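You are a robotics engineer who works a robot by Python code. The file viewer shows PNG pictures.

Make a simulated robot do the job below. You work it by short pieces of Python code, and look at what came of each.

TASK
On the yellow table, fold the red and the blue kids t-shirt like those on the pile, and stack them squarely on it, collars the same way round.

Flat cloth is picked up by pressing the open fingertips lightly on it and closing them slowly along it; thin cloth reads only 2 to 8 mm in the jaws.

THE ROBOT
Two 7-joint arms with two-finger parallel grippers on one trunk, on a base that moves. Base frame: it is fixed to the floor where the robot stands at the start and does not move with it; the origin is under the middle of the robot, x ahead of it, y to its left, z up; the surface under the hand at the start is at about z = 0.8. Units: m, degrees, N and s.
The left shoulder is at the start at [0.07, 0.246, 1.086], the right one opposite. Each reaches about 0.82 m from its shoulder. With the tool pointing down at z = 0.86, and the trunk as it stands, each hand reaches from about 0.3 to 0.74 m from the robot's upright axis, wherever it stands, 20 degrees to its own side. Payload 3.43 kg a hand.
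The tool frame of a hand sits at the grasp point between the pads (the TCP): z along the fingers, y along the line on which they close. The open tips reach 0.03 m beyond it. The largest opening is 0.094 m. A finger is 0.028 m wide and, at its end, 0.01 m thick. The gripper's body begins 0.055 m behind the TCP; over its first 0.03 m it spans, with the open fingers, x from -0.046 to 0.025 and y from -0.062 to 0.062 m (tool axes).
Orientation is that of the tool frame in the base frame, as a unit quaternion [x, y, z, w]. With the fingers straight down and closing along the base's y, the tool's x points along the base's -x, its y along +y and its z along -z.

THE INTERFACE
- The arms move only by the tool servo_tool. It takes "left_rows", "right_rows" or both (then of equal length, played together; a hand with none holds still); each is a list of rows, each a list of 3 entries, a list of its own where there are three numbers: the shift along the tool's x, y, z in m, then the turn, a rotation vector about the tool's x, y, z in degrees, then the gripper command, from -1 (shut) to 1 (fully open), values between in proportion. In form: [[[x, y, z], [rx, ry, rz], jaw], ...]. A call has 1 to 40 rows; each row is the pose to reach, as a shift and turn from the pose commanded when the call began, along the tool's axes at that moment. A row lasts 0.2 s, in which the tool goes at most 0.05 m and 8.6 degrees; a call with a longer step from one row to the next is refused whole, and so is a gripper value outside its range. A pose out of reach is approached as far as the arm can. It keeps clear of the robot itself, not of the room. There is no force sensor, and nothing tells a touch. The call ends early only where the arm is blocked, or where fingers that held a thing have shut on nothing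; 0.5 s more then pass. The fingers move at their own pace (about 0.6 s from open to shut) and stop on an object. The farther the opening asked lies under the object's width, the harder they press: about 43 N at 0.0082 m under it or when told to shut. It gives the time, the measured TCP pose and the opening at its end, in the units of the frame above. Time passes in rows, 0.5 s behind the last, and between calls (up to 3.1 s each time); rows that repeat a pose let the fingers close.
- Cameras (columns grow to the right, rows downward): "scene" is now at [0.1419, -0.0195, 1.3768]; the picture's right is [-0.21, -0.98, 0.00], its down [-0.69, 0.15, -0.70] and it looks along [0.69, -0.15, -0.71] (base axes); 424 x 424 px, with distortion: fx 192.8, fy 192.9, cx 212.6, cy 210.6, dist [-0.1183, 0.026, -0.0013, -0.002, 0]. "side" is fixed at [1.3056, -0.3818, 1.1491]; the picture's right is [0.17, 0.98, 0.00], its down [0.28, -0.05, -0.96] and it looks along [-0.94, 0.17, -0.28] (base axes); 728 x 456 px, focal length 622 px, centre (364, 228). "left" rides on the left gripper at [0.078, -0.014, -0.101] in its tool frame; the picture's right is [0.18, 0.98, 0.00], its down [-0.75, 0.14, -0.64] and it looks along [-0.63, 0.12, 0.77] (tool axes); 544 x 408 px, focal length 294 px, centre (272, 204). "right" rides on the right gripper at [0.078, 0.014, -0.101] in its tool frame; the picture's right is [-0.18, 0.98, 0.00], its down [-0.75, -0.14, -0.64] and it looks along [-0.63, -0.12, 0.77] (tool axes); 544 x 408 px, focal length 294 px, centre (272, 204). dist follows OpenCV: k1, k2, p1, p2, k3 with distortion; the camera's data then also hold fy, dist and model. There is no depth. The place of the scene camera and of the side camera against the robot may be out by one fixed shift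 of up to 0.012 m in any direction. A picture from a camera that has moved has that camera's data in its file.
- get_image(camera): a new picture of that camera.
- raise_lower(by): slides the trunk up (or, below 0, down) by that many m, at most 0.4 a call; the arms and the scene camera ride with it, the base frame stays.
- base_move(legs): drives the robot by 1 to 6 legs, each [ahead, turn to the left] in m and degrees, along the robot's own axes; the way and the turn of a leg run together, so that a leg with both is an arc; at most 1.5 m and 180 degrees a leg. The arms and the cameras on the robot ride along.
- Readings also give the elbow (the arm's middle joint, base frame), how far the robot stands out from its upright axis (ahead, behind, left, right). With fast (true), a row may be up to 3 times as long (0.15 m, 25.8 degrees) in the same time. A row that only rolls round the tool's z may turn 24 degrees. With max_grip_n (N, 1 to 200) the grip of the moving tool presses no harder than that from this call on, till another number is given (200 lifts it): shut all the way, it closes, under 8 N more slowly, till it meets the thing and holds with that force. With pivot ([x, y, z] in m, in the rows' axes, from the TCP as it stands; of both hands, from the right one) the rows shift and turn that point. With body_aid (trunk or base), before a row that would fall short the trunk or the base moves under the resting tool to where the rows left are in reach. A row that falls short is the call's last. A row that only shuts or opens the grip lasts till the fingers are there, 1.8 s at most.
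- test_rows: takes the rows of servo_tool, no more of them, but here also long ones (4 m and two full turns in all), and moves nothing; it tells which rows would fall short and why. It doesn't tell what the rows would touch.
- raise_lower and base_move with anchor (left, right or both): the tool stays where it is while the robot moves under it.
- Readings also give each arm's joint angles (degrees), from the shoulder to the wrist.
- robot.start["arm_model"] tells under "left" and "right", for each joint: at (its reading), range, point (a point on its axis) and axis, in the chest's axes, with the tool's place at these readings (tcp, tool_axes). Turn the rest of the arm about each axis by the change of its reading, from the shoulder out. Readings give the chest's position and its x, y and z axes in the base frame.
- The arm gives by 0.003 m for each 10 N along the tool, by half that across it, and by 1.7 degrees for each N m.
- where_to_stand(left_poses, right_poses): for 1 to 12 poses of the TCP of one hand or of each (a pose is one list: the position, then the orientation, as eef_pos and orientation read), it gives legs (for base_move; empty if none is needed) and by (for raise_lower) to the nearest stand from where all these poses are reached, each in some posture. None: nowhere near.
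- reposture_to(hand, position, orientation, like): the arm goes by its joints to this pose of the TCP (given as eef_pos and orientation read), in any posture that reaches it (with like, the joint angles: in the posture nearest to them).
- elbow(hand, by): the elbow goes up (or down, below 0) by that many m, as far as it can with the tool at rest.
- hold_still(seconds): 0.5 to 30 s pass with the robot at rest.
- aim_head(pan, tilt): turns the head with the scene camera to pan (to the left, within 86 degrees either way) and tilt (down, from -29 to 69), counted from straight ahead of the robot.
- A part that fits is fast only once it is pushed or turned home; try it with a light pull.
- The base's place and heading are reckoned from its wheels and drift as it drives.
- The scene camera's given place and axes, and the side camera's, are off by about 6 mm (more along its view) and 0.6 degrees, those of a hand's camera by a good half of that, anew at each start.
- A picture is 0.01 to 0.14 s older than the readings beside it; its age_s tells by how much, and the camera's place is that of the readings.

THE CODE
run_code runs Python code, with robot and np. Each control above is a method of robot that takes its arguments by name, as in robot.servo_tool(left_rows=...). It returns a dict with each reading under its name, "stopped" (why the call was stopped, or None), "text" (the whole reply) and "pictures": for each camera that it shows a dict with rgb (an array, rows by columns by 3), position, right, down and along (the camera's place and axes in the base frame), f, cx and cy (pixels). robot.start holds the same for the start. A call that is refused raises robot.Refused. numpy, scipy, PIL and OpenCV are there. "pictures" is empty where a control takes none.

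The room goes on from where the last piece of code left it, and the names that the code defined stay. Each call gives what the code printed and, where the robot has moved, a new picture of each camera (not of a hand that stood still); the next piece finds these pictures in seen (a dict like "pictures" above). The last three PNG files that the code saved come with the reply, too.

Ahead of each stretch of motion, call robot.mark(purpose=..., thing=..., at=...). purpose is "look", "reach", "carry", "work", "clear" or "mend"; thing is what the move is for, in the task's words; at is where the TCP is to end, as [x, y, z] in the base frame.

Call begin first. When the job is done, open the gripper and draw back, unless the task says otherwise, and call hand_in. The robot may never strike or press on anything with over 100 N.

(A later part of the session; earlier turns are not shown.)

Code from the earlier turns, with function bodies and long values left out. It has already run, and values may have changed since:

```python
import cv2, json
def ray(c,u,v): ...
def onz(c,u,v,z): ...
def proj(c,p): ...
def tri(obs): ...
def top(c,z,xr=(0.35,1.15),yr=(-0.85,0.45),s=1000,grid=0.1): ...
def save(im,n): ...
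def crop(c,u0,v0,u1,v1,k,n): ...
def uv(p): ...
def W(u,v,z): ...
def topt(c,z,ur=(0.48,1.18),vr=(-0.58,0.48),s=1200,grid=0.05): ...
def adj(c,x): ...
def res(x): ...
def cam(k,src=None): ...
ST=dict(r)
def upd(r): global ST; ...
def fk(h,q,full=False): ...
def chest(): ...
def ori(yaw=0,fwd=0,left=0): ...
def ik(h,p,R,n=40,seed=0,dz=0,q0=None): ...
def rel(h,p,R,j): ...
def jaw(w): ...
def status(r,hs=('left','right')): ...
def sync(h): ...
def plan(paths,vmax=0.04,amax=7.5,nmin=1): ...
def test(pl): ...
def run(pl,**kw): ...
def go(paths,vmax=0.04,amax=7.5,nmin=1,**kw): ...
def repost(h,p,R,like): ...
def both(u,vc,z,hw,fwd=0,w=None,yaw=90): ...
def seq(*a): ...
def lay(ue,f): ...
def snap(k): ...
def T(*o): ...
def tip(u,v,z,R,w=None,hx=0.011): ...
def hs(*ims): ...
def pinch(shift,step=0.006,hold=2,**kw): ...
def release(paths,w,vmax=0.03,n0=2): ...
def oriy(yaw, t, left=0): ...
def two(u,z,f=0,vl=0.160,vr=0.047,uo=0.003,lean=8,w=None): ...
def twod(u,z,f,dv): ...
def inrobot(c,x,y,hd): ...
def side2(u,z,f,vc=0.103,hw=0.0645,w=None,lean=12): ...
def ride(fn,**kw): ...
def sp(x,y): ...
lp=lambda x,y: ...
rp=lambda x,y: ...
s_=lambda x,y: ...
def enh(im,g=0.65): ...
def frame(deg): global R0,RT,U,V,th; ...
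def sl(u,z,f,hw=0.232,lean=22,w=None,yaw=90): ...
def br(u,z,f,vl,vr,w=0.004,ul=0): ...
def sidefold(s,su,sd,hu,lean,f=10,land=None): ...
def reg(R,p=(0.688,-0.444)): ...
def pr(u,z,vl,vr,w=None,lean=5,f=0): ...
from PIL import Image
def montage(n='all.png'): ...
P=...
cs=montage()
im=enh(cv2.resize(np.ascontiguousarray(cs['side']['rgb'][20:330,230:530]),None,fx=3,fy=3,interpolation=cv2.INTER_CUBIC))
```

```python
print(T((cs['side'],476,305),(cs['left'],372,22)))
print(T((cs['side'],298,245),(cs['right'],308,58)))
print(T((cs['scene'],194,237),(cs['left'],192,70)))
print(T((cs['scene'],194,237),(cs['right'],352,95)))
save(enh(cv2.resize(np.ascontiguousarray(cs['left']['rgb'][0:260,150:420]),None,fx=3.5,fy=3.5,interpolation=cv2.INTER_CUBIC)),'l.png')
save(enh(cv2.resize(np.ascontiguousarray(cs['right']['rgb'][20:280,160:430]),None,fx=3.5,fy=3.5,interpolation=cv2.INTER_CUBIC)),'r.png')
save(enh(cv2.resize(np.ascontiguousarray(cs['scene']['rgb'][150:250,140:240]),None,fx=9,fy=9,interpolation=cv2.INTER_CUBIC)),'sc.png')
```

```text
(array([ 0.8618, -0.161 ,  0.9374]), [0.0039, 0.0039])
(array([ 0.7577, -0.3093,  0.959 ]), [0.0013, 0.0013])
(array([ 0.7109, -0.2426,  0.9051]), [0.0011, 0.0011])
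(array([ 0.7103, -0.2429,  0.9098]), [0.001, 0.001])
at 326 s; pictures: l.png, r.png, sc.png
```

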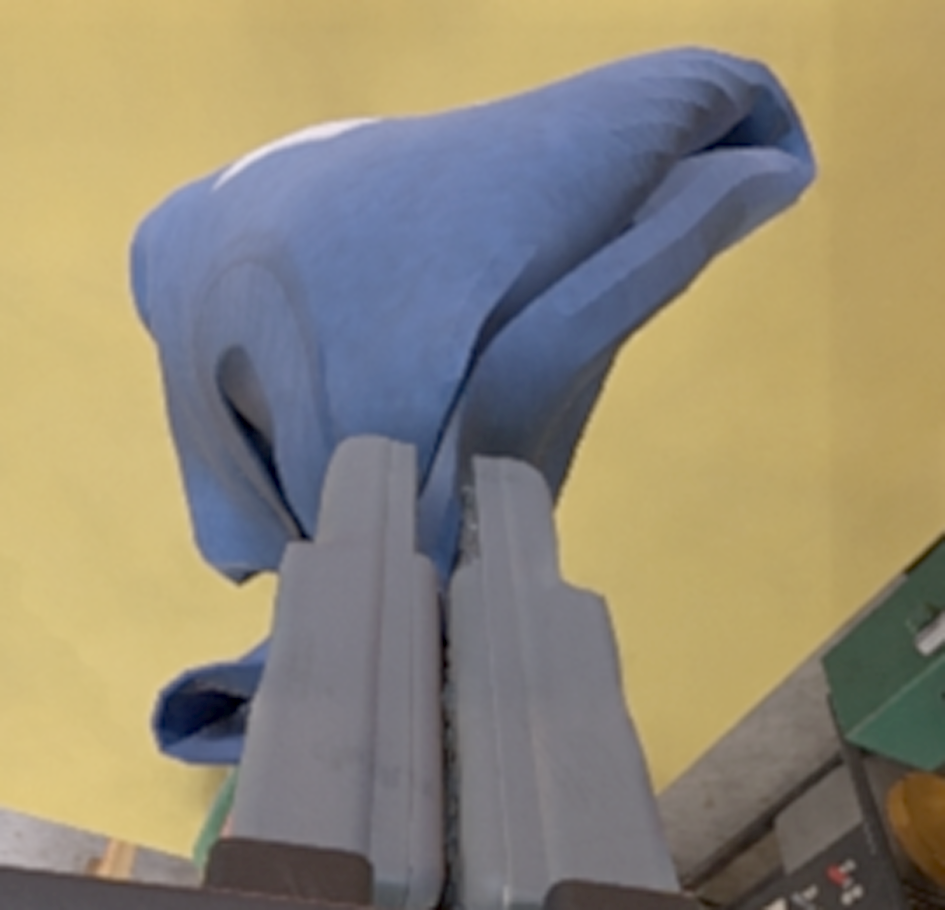

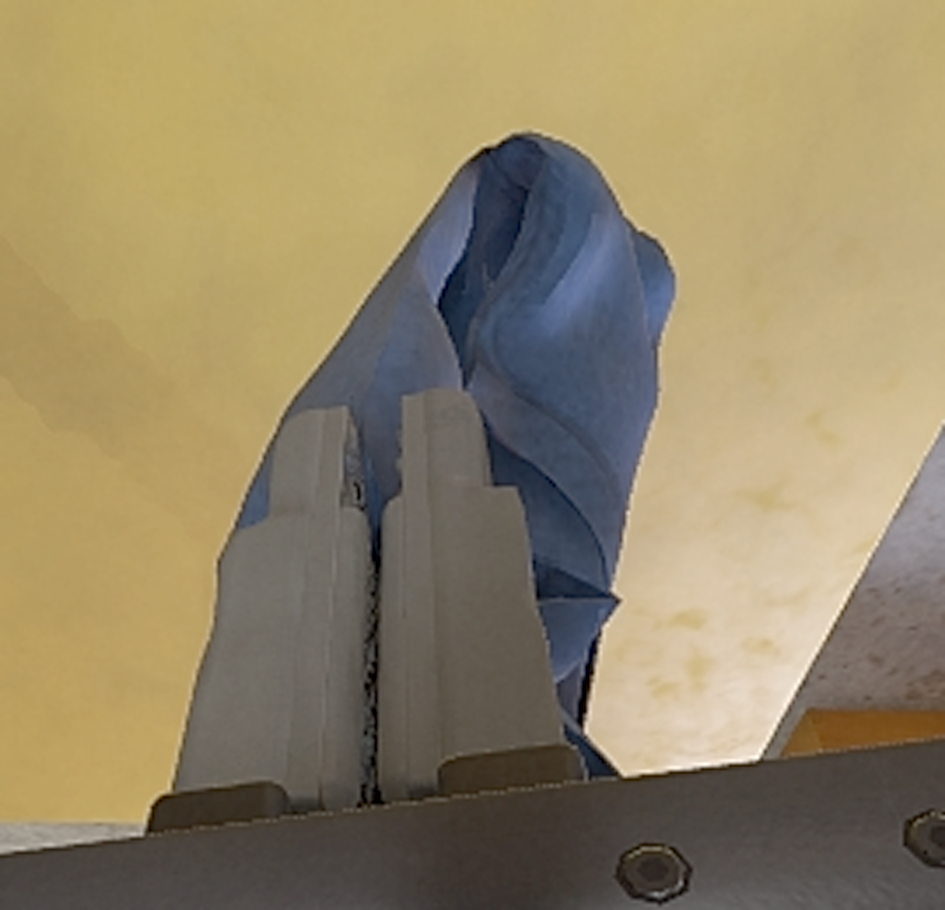

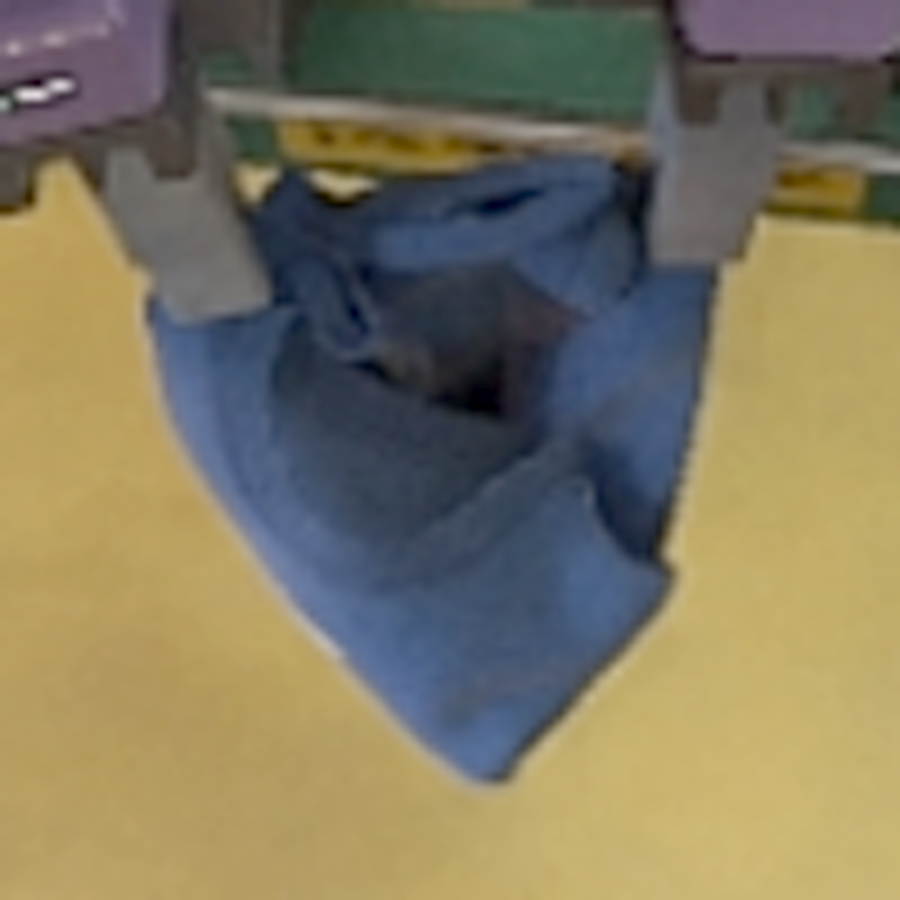

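```python
print('shoulder corner',T((cs['scene'],214.4,213.3),(cs['left'],218.6,165.7)))
print('shoulder corner',T((cs['scene'],214.4,213.3),(cs['right'],337,191)))
print('neck tip r',T((cs['scene'],204.5,199.5),(cs['right'],337,191)))
print('neck tip r',T((cs['scene'],205.5,203.5),(cs['right'],337,191)))
print('left loop',T((cs['scene'],180,189),(cs['left'],195,205)))
P=seq(pr(0.73,1.02,-0.183,-0.318,None,8,-3),pr(0.69,0.962,-0.183,-0.318,None,8,-3),pr(0.76,0.95,-0.183,-0.318,None,8,0),pr(0.84,0.94,-0.183,-0.318,None,8,0),pr(0.9,0.9,-0.183,-0.318,None,8,0),pr(0.94,0.86,-0.183,-0.318,None,8,0),pr(0.97,0.815,-0.183,-0.318,None,8,0))
pl=plan(P,vmax=0.025); print(test(pl))
```

```text
shoulder corner (array([ 0.7515, -0.3128,  0.9675]), [0.0015, 0.0015])
shoulder corner (array([ 0.7301, -0.2885,  1.064 ]), [0.0341, 0.0341])
neck tip r (array([ 0.7475, -0.2779,  1.0715]), [0.0126, 0.0126])
neck tip r (array([ 0.7434, -0.277 ,  1.0663]), [0.0173, 0.0173])
left loop (array([ 0.7524, -0.227 ,  1.0997]), [0.0011, 0.0011])
20 rows: every row is in reach
True
at 326 s; pictures: scene, side
```

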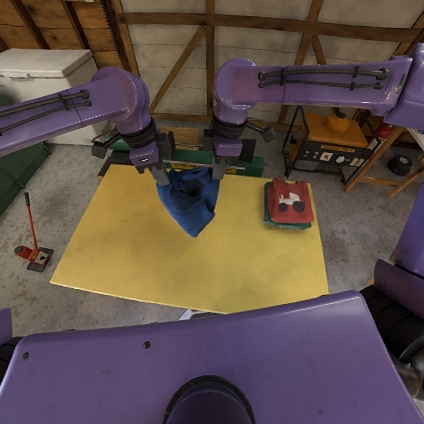

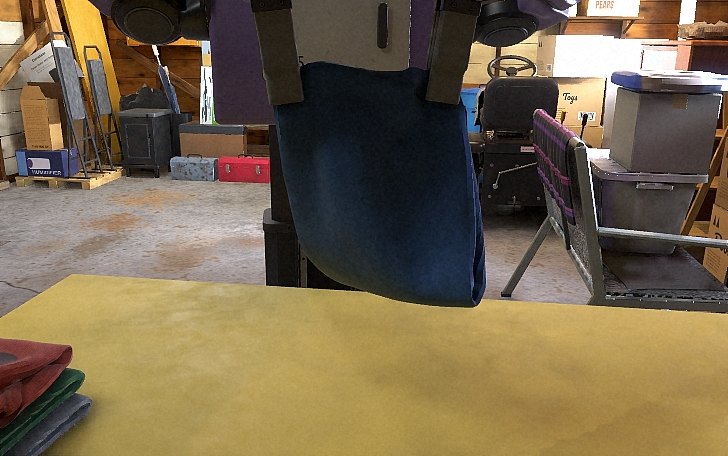

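```python
def avg(k,n=5):
    L=[snap(k) for _ in range(n)]; c=dict(L[0]); c['rgb']=np.mean([x['rgb'].astype(float) for x in L],0).astype(np.uint8); return c
A={k:avg(k,4) for k in ['scene','right','left']}
def zoom(c,u0,v0,u1,v1,k,gam=0.7):
    im=cv2.resize(np.ascontiguousarray(c['rgb'][v0:v1,u0:u1]),None,fx=k,fy=k,interpolation=cv2.INTER_LANCZOS4).astype(float)
    im=np.clip(im/255,0,1)**gam*255
    return np.ascontiguousarray(im.astype(np.uint8))
def mark(im,c,p,u0,v0,k,t,col=(255,0,0)):
    q=proj(c,np.array(p)); x,y=int((q[0]-u0+0.5)*k),int((q[1]-v0+0.5)*k); cv2.circle(im,(x,y),3,col,-1); cv2.putText(im,t,(x+4,y),0,0.45,col,1)
im=zoom(A['scene'],150,160,235,245,11)
g=A['scene']['rgb'][160:245,150:235,2].astype(float); g=cv2.resize(g,None,fx=11,fy=11,interpolation=cv2.INTER_LANCZOS4); g=np.clip((g-10)/120,0,1)*255
im2=np.dstack([g]*3).astype(np.uint8).copy()
for z in [1.11,1.09,1.07,1.05,1.03,1.0]:
    p=onz(A['right'],337,191,z); print(z,p)
    p=W(*p) if len(p)==3 else W(p[0],p[1],z)
    mark(im2,A['scene'],p,150,160,11,'%.2f'%z)
save(im2,'sc.png')
g=A['right']['rgb'][40:260,210:380,2].astype(float); g=cv2.resize(g,None,fx=4.5,fy=4.5,interpolation=cv2.INTER_LANCZOS4); g=np.clip((g-20)/110,0,1)*255
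save(np.dstack([g]*3).astype(np.uint8),'r.png')
g=A['left']['rgb'][0:240,170:400,2].astype(float); g=cv2.resize(g,None,fx=4,fy=4,interpolation=cv2.INTER_LANCZOS4); g=np.clip((g-40)/140,0,1)*255
save(np.dstack([g]*3).astype(np.uint8),'l.png')
```

```text
1.11 [ 0.7465 -0.3398  1.11  ]
1.09 [ 0.7445 -0.3186  1.09  ]
1.07 [ 0.7425 -0.2974  1.07  ]
1.05 [ 0.7404 -0.2762  1.05  ]
1.03 [ 0.7384 -0.2549  1.03  ]
1.0 [ 0.7354 -0.2231  1.    ]
at 326 s; pictures: sc.png, r.png, l.png
```

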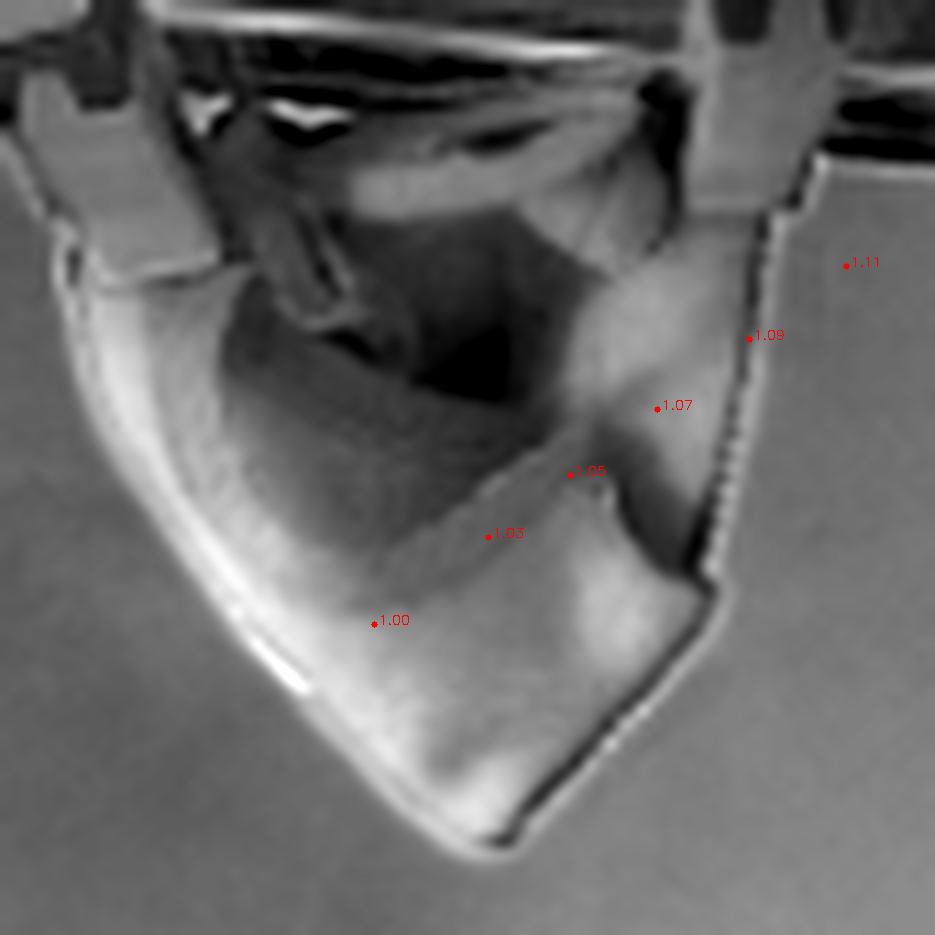

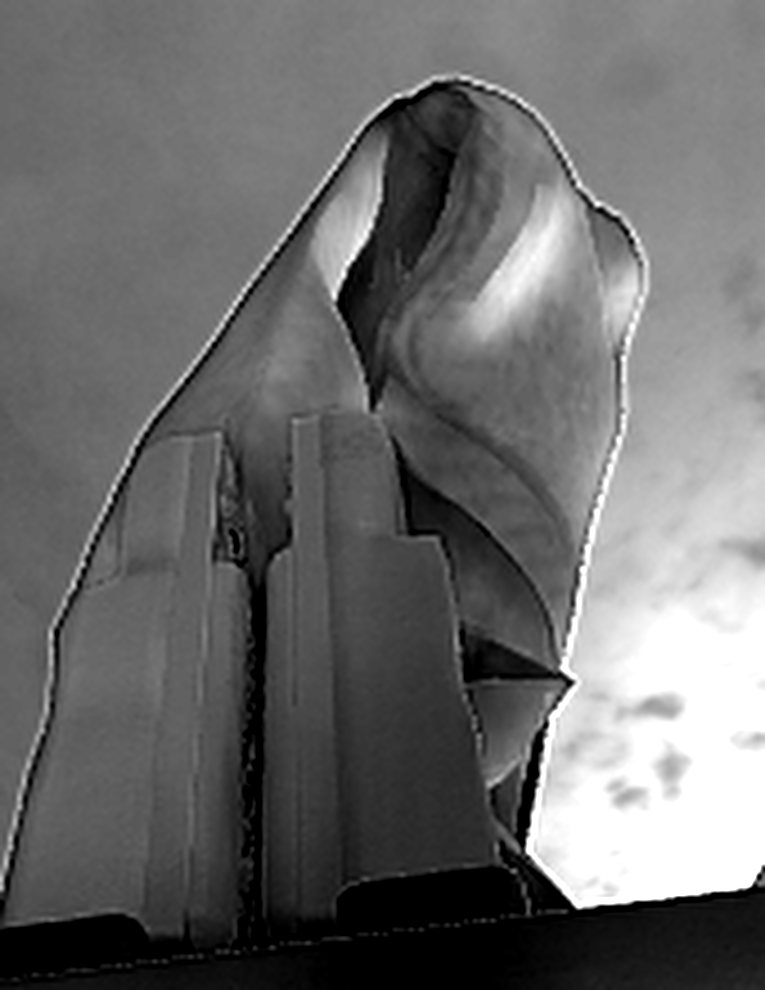

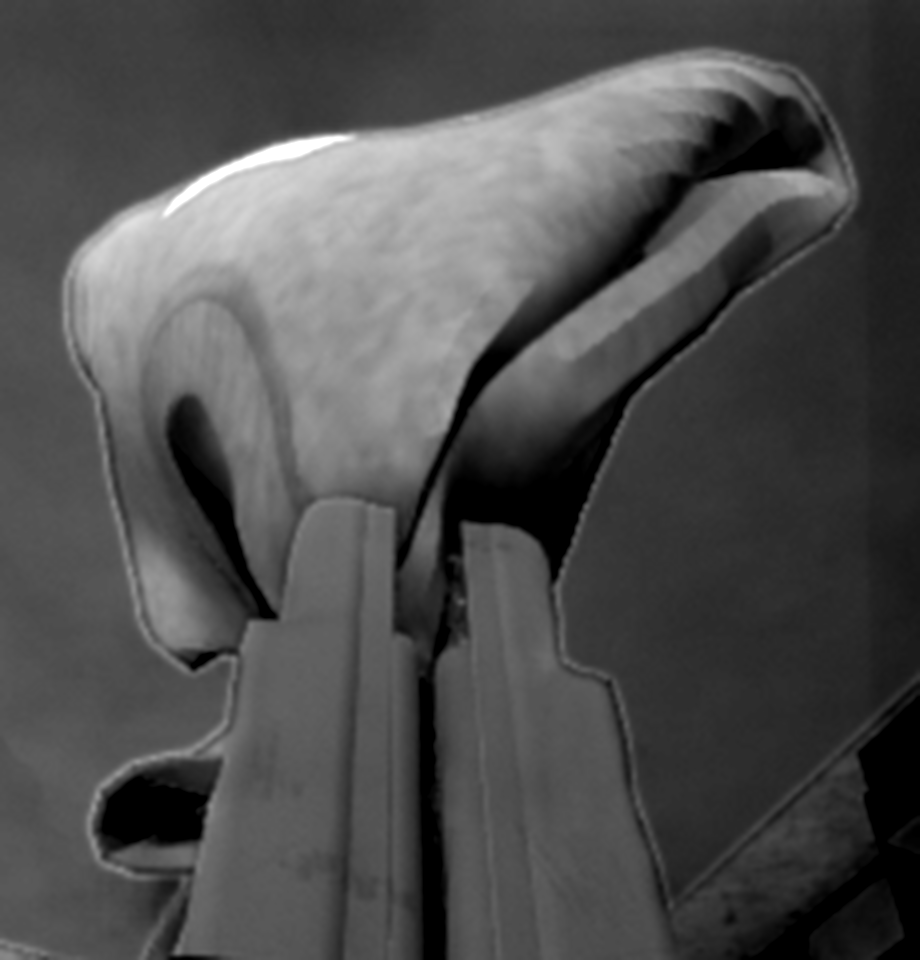

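```python
robot.mark(purpose="mend",thing="blue t-shirt",at=list(map(float,W(0.84,-0.25,0.96))))
P=seq(pr(0.735,1.03,-0.183,-0.318,None,8,-2),pr(0.695,0.968,-0.183,-0.318,None,8,-2),pr(0.745,0.947,-0.183,-0.318,None,8,0),pr(0.84,0.93,-0.183,-0.318,None,8,0))
r=go(P,vmax=0.022)
```

```text
14 rows: every row is in reach
t 329.9 stopped None chest [ 0.3339 -0.2482  1.1948] head -2.6
  left [ 0.8374 -0.181   0.9613] cmd [ 0.84   -0.1788  0.9612] dang 0.4 w 0.0059 [98.3, 31.5, 72.9, 96.3, -56.4, -82.2, -4.3] elb [0.666  0.1243 1.224 ]
  right [ 0.8384 -0.3235  0.9618] cmd [ 0.84   -0.3222  0.9612] dang 0.6 w 0.0063 [114.9, 24.2, 52.2, 96.2, -44.8, -66.2, -15.4] elb [ 0.6596 -0.5927  1.293 ]
at 330 s; pictures: scene, right, left, side
```

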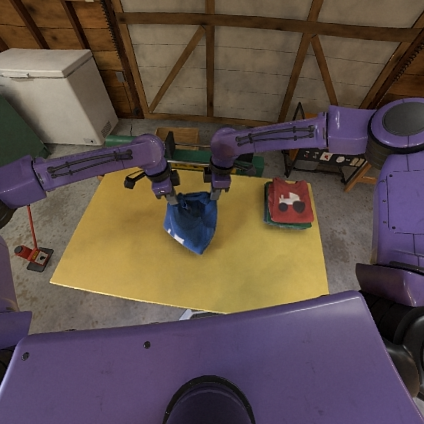

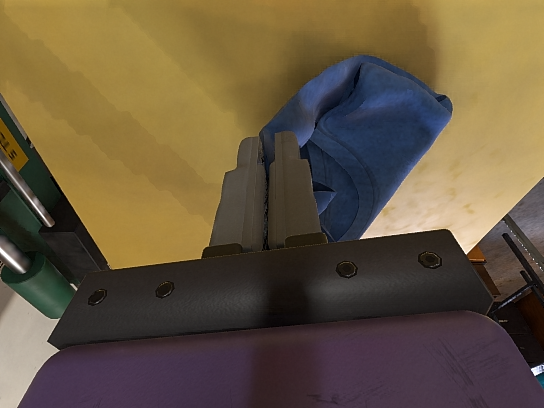

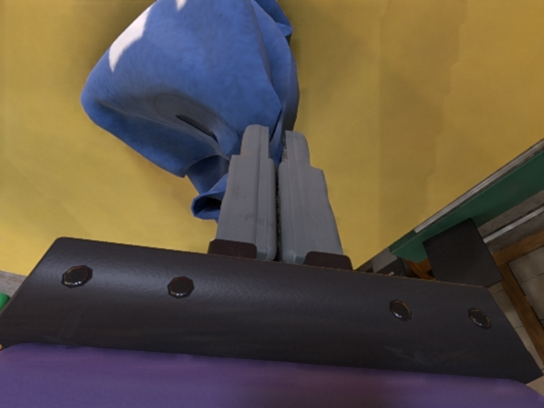

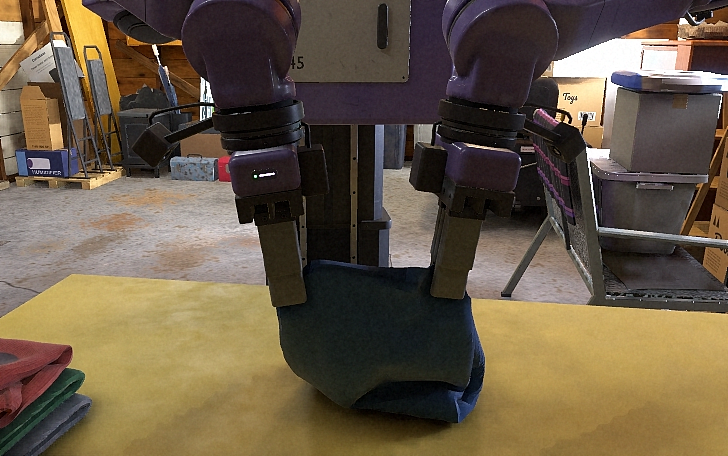

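```python
c=snap('side'); print(onz(c,462,422,0.8),onz(c,350,408,0.8))
robot.mark(purpose="mend",thing="blue t-shirt",at=list(map(float,W(1.02,-0.25,0.85))))
P=seq(pr(0.91,0.915,-0.183,-0.318,None,8,2),pr(0.975,0.87,-0.183,-0.318,None,8,5),pr(1.02,0.82,-0.183,-0.318,None,8,8))
r=go(P,vmax=0.022)
c=snap('scene'); save(topt(c,0.81,(0.72,1.1),(-0.45,-0.05),2200),'top.png')
```

```text
[ 0.814  -0.1943  0.8   ] [ 0.7754 -0.296   0.8   ]
10 rows: every row is in reach
t 333.1 stopped None chest [ 0.3345 -0.2482  1.1939] head -2.6
  left [ 1.0134 -0.181   0.8508] cmd [ 1.0159 -0.1788  0.8509] dang 0.2 w 0.0059 [78.2, -0.8, 76.4, 25.3, -58.0, -74.1, -44.7] elb [ 0.6863 -0.0359  1.1279]
  right [ 1.0142 -0.3249  0.8501] cmd [ 1.0159 -0.3222  0.8509] dang 0.6 w 0.0063 [82.1, -2.7, 57.5, 24.3, -39.4, -70.4, -48.4] elb [ 0.6875 -0.4573  1.139 ]
at 334 s; pictures: scene, right, left, side, top.png
```

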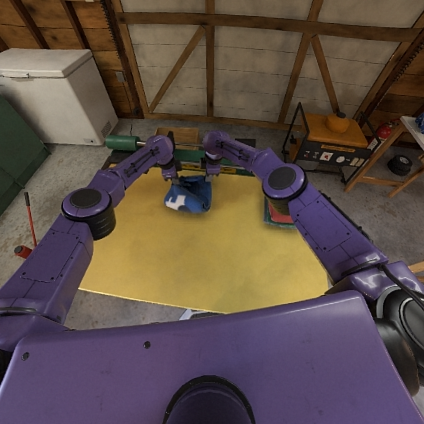

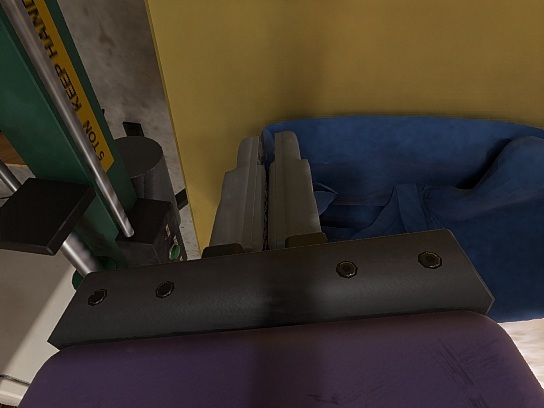

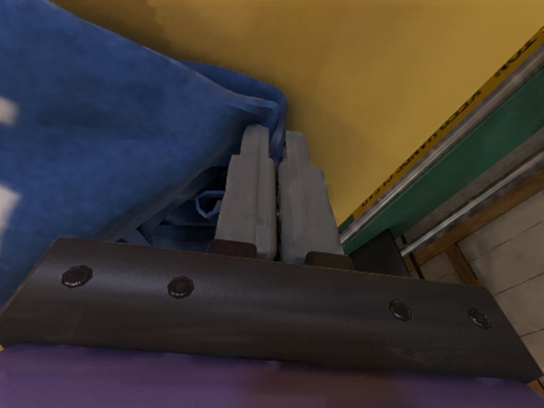

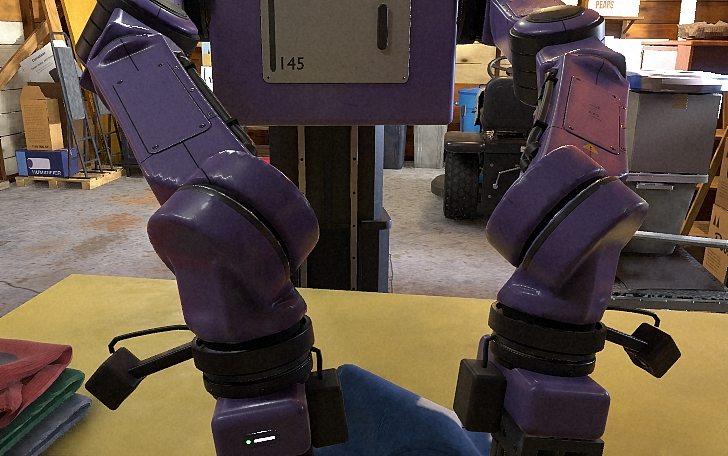

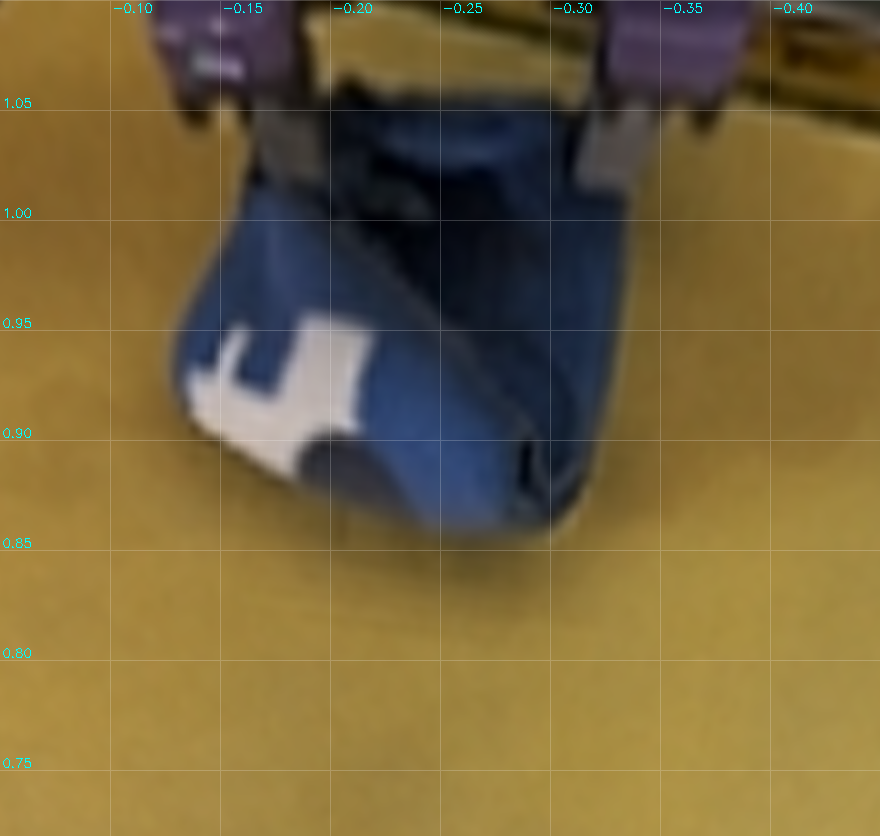

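```python
A={k:avg(k,4) for k in ['scene','right','left','side']}
save(zoom(A['scene'],150,160,230,230,12,0.6),'sc.png')
save(zoom(A['right'],230,90,544,340,3.2,0.55),'r.png')
save(zoom(A['left'],0,0,320,300,3,0.6),'l.png')
```

```text
at 334 s; pictures: sc.png, r.png, l.png
```

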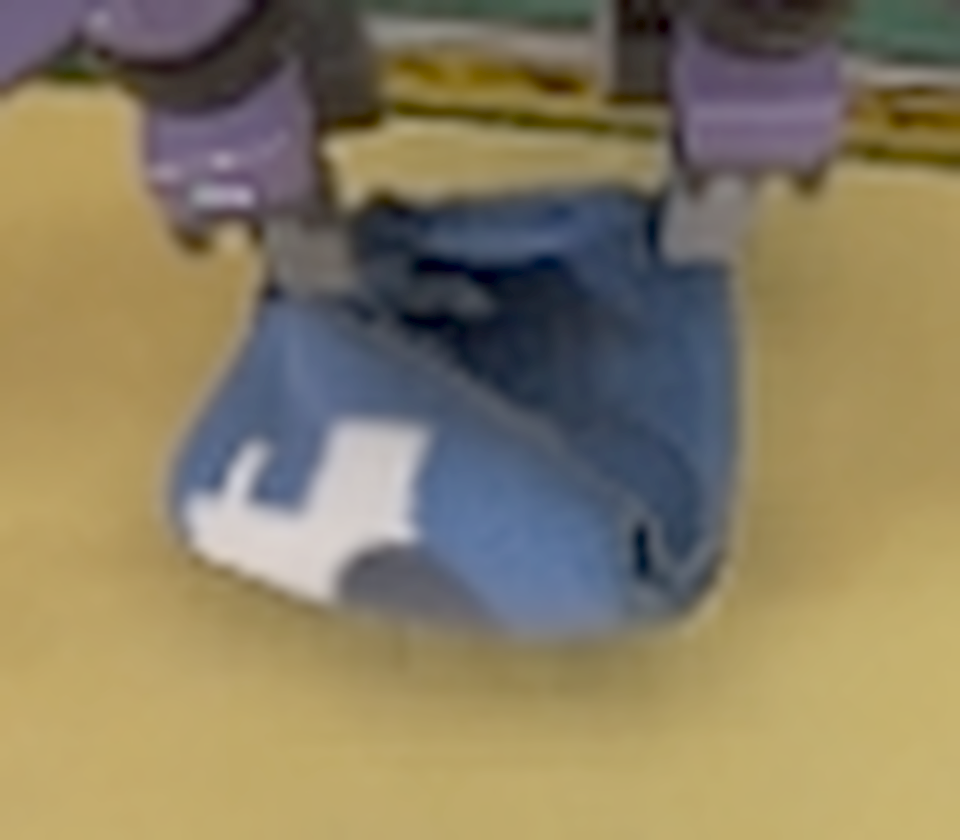

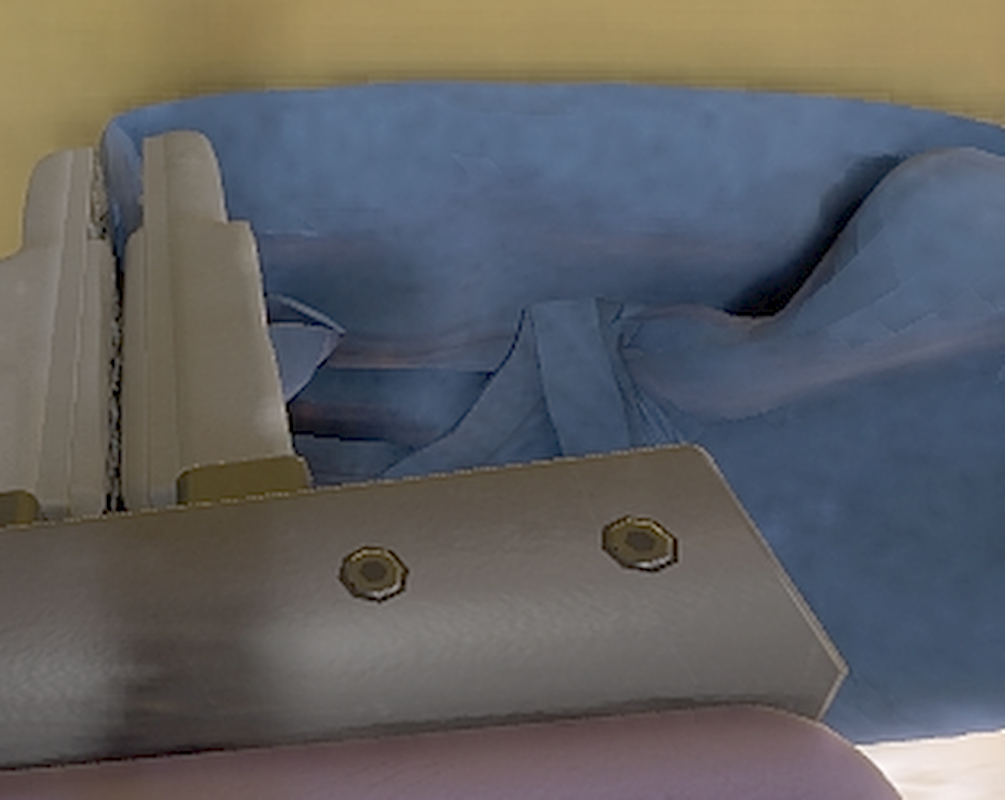

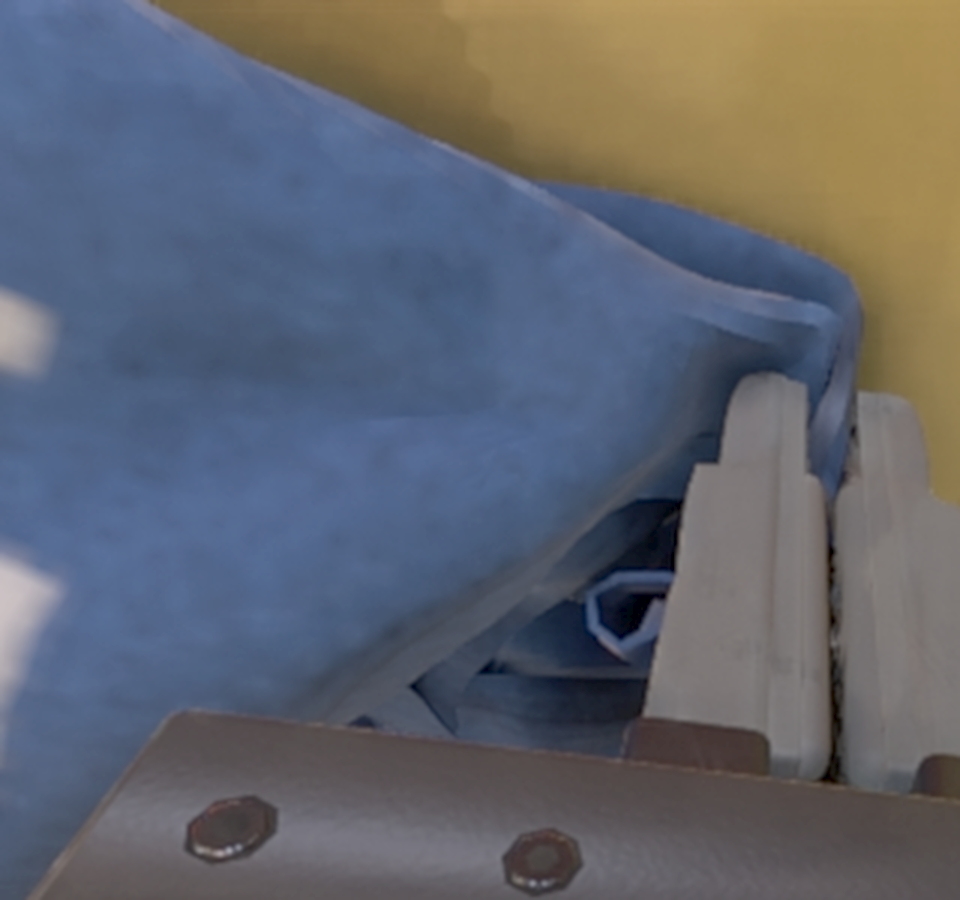

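```python
im=zoom(A['scene'],170,175,225,225,17,0.6)
for nm,(px,py),col in [('n',(408,184),(255,0,0)),('s',(527,137),(0,255,0)),('m',(465,190),(255,255,0))]:
    for z in [0.81,0.83,0.85,0.87]:
        p=onz(A['right'],px,py,z); print(nm,p)
        mark(im,A['scene'],W(*p),170,175,17,nm+'%.2f'%z,col)
save(im,'sc.png')
print(T((A['scene'],196,210),(A['side'],350,365)))
crop(A['side'],300,340,520,456,4,'sd.png')
```

```text
n [ 0.9326 -0.3294  0.81  ]
n [ 0.9381 -0.35    0.83  ]
n [ 0.9437 -0.3706  0.85  ]
n [ 0.9492 -0.3911  0.87  ]
s [ 0.8825 -0.3546  0.81  ]
s [ 0.8959 -0.3712  0.83  ]
s [ 0.9092 -0.3879  0.85  ]
s [ 0.9226 -0.4045  0.87  ]
m [ 0.9015 -0.3206  0.81  ]
m [ 0.9119 -0.3425  0.83  ]
m [ 0.9223 -0.3645  0.85  ]
m [ 0.9327 -0.3864  0.87  ]
(array([ 0.8314, -0.2622,  0.8717]), [0.0033, 0.0033])
at 334 s; pictures: sc.png, sd.png
```

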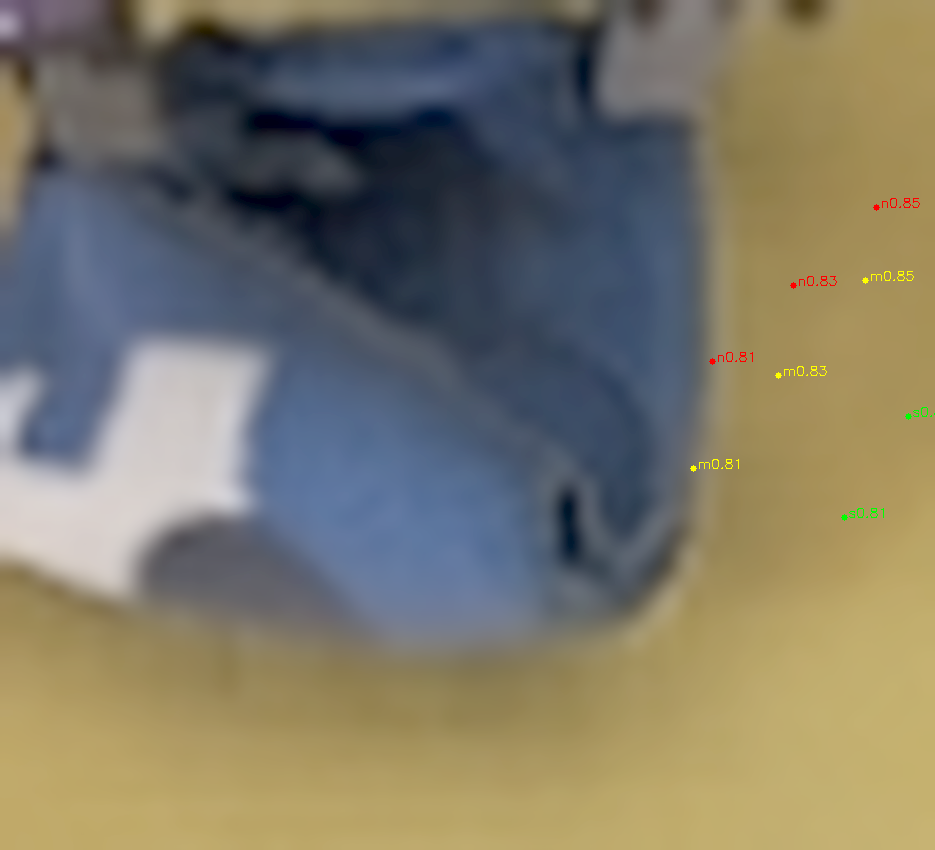

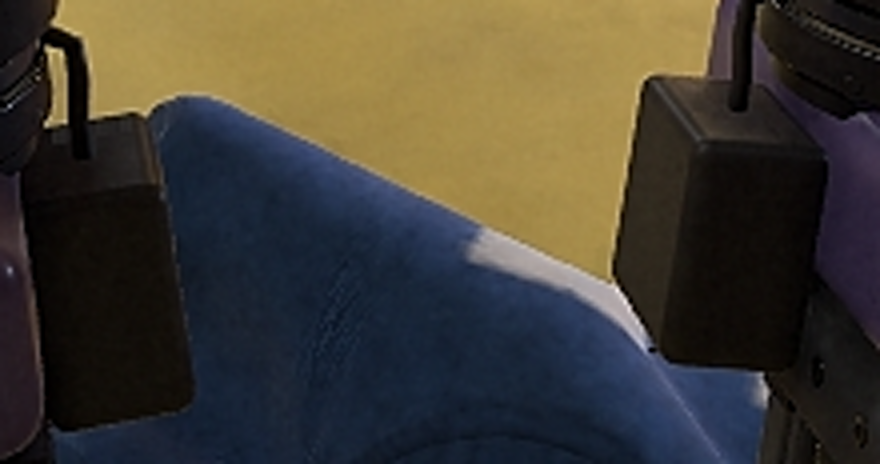

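```python
p=W(0.9,-0.3,0.83); qa=proj(A['right'],p); qb=proj(A['scene'],p)
print(p, onz(A['right'],qa[0],qa[1],0.83), T((A['right'],*qa),(A['scene'],*qb)))
im=zoom(A['scene'],170,175,225,225,17,0.6)
for nm,(px,py),col in [('n',(408,184),(255,0,0)),('s',(527,137),(0,255,0)),('m',(465,190),(255,255,0))]:
    for z in [0.81,0.83,0.85,0.87]:
        p=onz(A['right'],px,py,z); print(nm,uv(p))
        mark(im,A['scene'],p,170,175,17,nm+'%.2f'%z,col)
save(im,'sc.png')
```

```text
[ 0.8855 -0.3405  0.83  ] [ 0.8855 -0.3405  0.83  ] (array([ 0.9 , -0.3 ,  0.83]), [0.0, 0.0])
n [ 0.9465 -0.2868  0.81  ]
n [ 0.953  -0.3071  0.83  ]
n [ 0.9595 -0.3274  0.85  ]
n [ 0.966  -0.3477  0.87  ]
s [ 0.8977 -0.3142  0.81  ]
s [ 0.9118 -0.3302  0.83  ]
s [ 0.9259 -0.3462  0.85  ]
s [ 0.94   -0.3623  0.87  ]
m [ 0.9151 -0.2793  0.81  ]
m [ 0.9265 -0.3008  0.83  ]
m [ 0.9378 -0.3223  0.85  ]
m [ 0.9492 -0.3437  0.87  ]
at 334 s; pictures: sc.png
```

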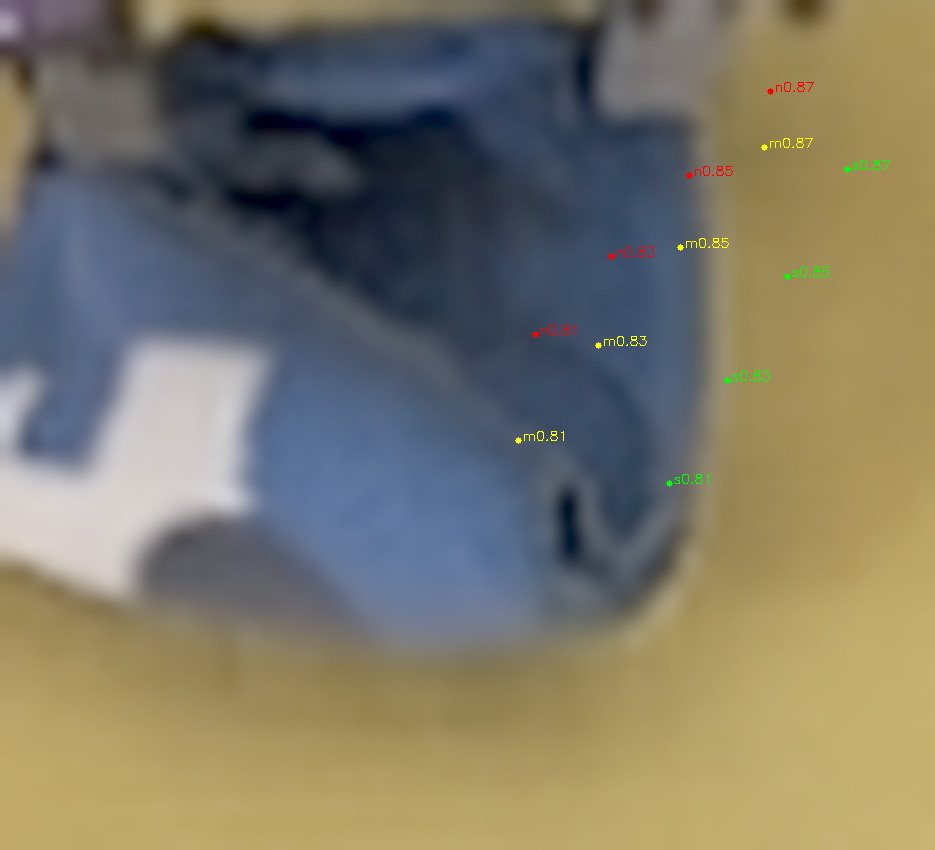

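```python
robot.mark(purpose="mend",thing="blue t-shirt",at=list(map(float,W(0.9,-0.33,0.92))))
Rr=ori(90,8,8)
r=release({'right':[tip(1.018,-0.325,0.86,Rr,0.035),tip(0.97,-0.33,0.89,ori(90,4,8),0.05),tip(0.9,-0.33,0.89,ori(90,0,8),0.05)]},0.03,vmax=0.03)
c=snap('right'); save(zoom(c,100,0,544,300,2.3,0.6),'r.png')
c2=snap('scene'); save(zoom(c2,150,160,230,230,12,0.6),'sc.png')
```

```text
8 rows: every row is in reach
t 340.5 stopped None chest [ 0.3345 -0.2483  1.1952] head -2.6
  left [ 1.0134 -0.1812  0.851 ] cmd [ 1.0159 -0.1788  0.8509] dang 0.2 w 0.0059 [78.0, -1.1, 76.4, 24.9, -58.0, -74.1, -45.0] elb [ 0.6864 -0.0369  1.128 ]
  right [ 0.8986 -0.3359  0.922 ] cmd [ 0.9    -0.3342  0.9212] dang 0.6 w 0.0503 [104.8, 20.2, 53.7, 79.1, -43.7, -68.0, -24.7] elb [ 0.6787 -0.5728  1.25  ]
at 341 s; pictures: scene, right, side, r.png, sc.png
```

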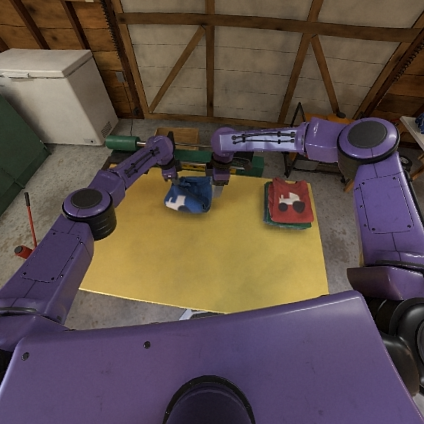

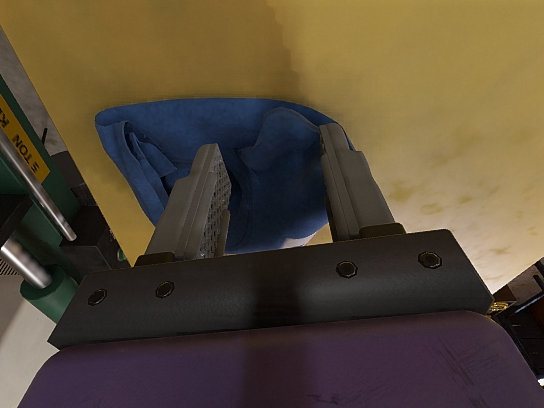

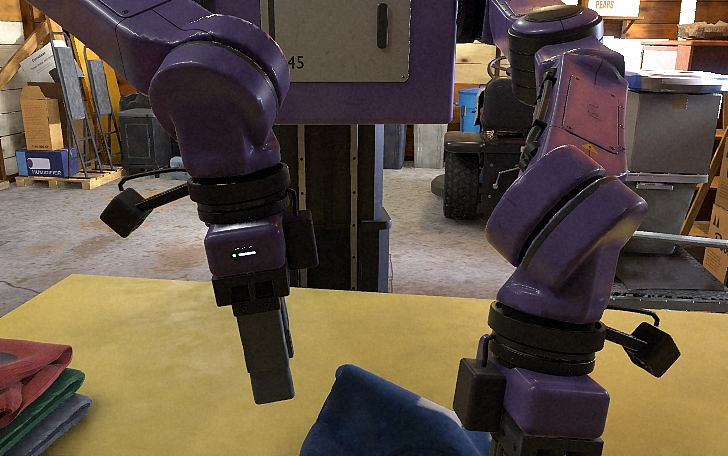

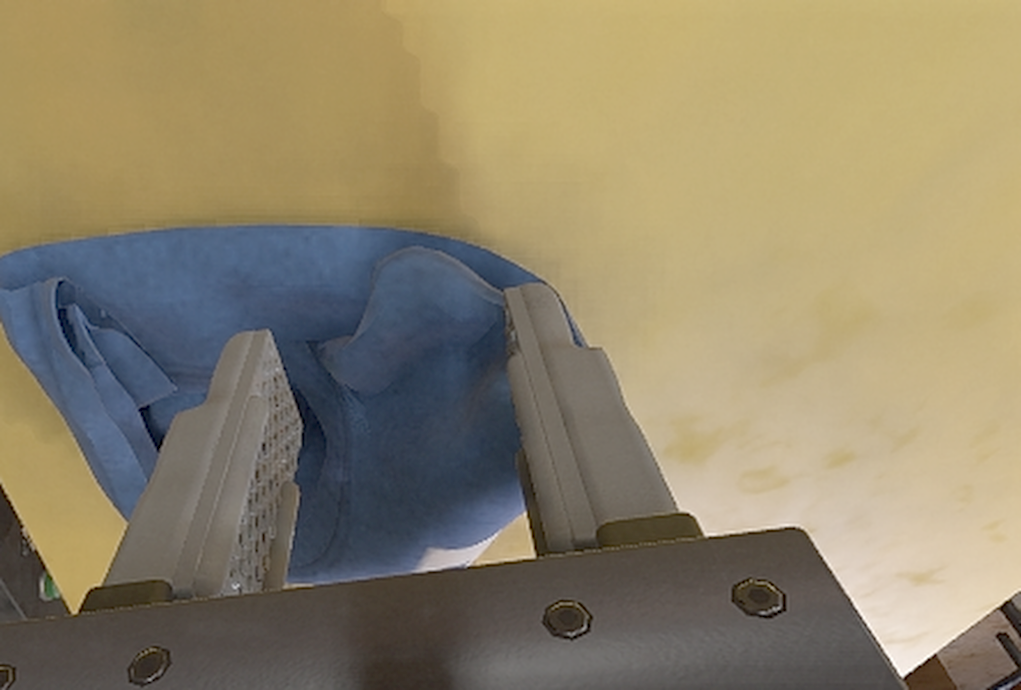

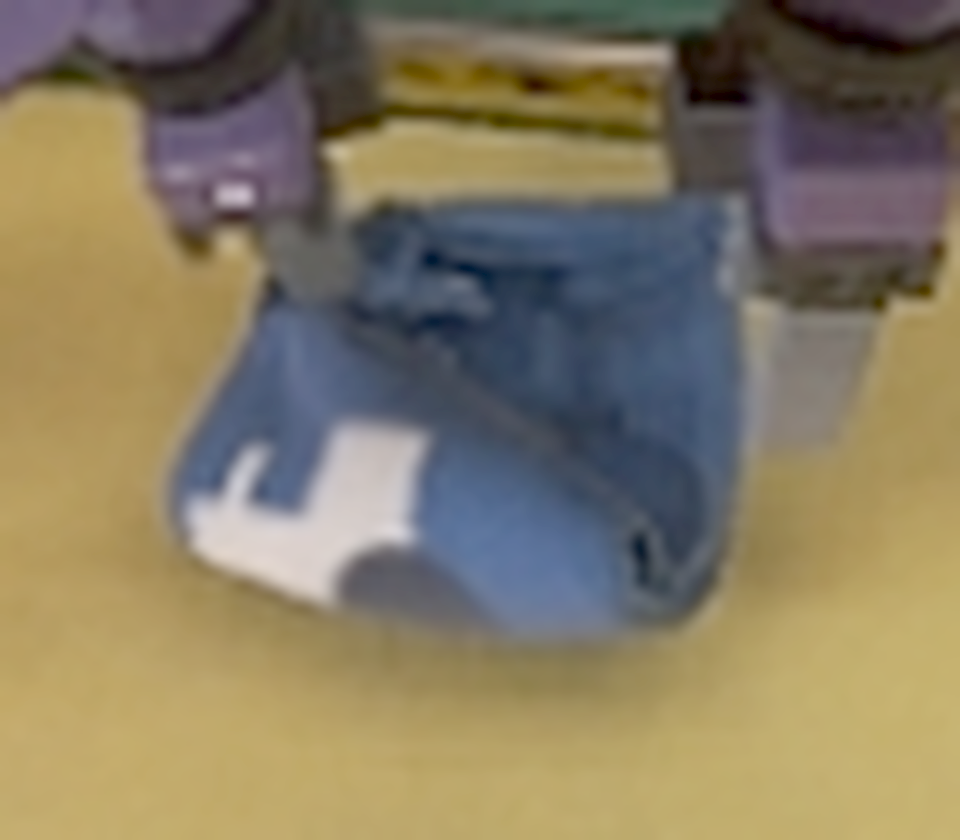

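```python
B=avg('right',4)
print(ST['right_eef_pos'])
print('corner',T((A['right'],527,137),(B,282.6,108.7)))
print('kink',T((A['right'],465,190),(B,243.5,149)))
print('bulge',T((A['right'],455,220),(B,257,170)))
print('neck',T((A['right'],415,184),(B,228,149)))
g=B['rgb'][80:270,80:370,2].astype(float); g=cv2.resize(g,None,fx=4,fy=4,interpolation=cv2.INTER_LANCZOS4); g=np.clip((g-20)/90,0,1)*255
save(np.dstack([g]*3).astype(np.uint8),'r.png')
save(enh(topt(B,0.812,(0.8,1.08),(-0.38,-0.15),3400,0.02)),'top.png')
```

```text
[0.8824, -0.3763, 0.922]
corner (array([ 0.893 , -0.3091,  0.8034]), [0.0002, 0.0002])
kink (array([ 0.9262, -0.2986,  0.8295]), [0.0013, 0.0013])
bulge (array([ 0.9223, -0.2708,  0.825 ]), [0.0001, 0.0001])
neck (array([ 0.9434, -0.2875,  0.8116]), [0.0004, 0.0004])
at 341 s; pictures: r.png, top.png
```

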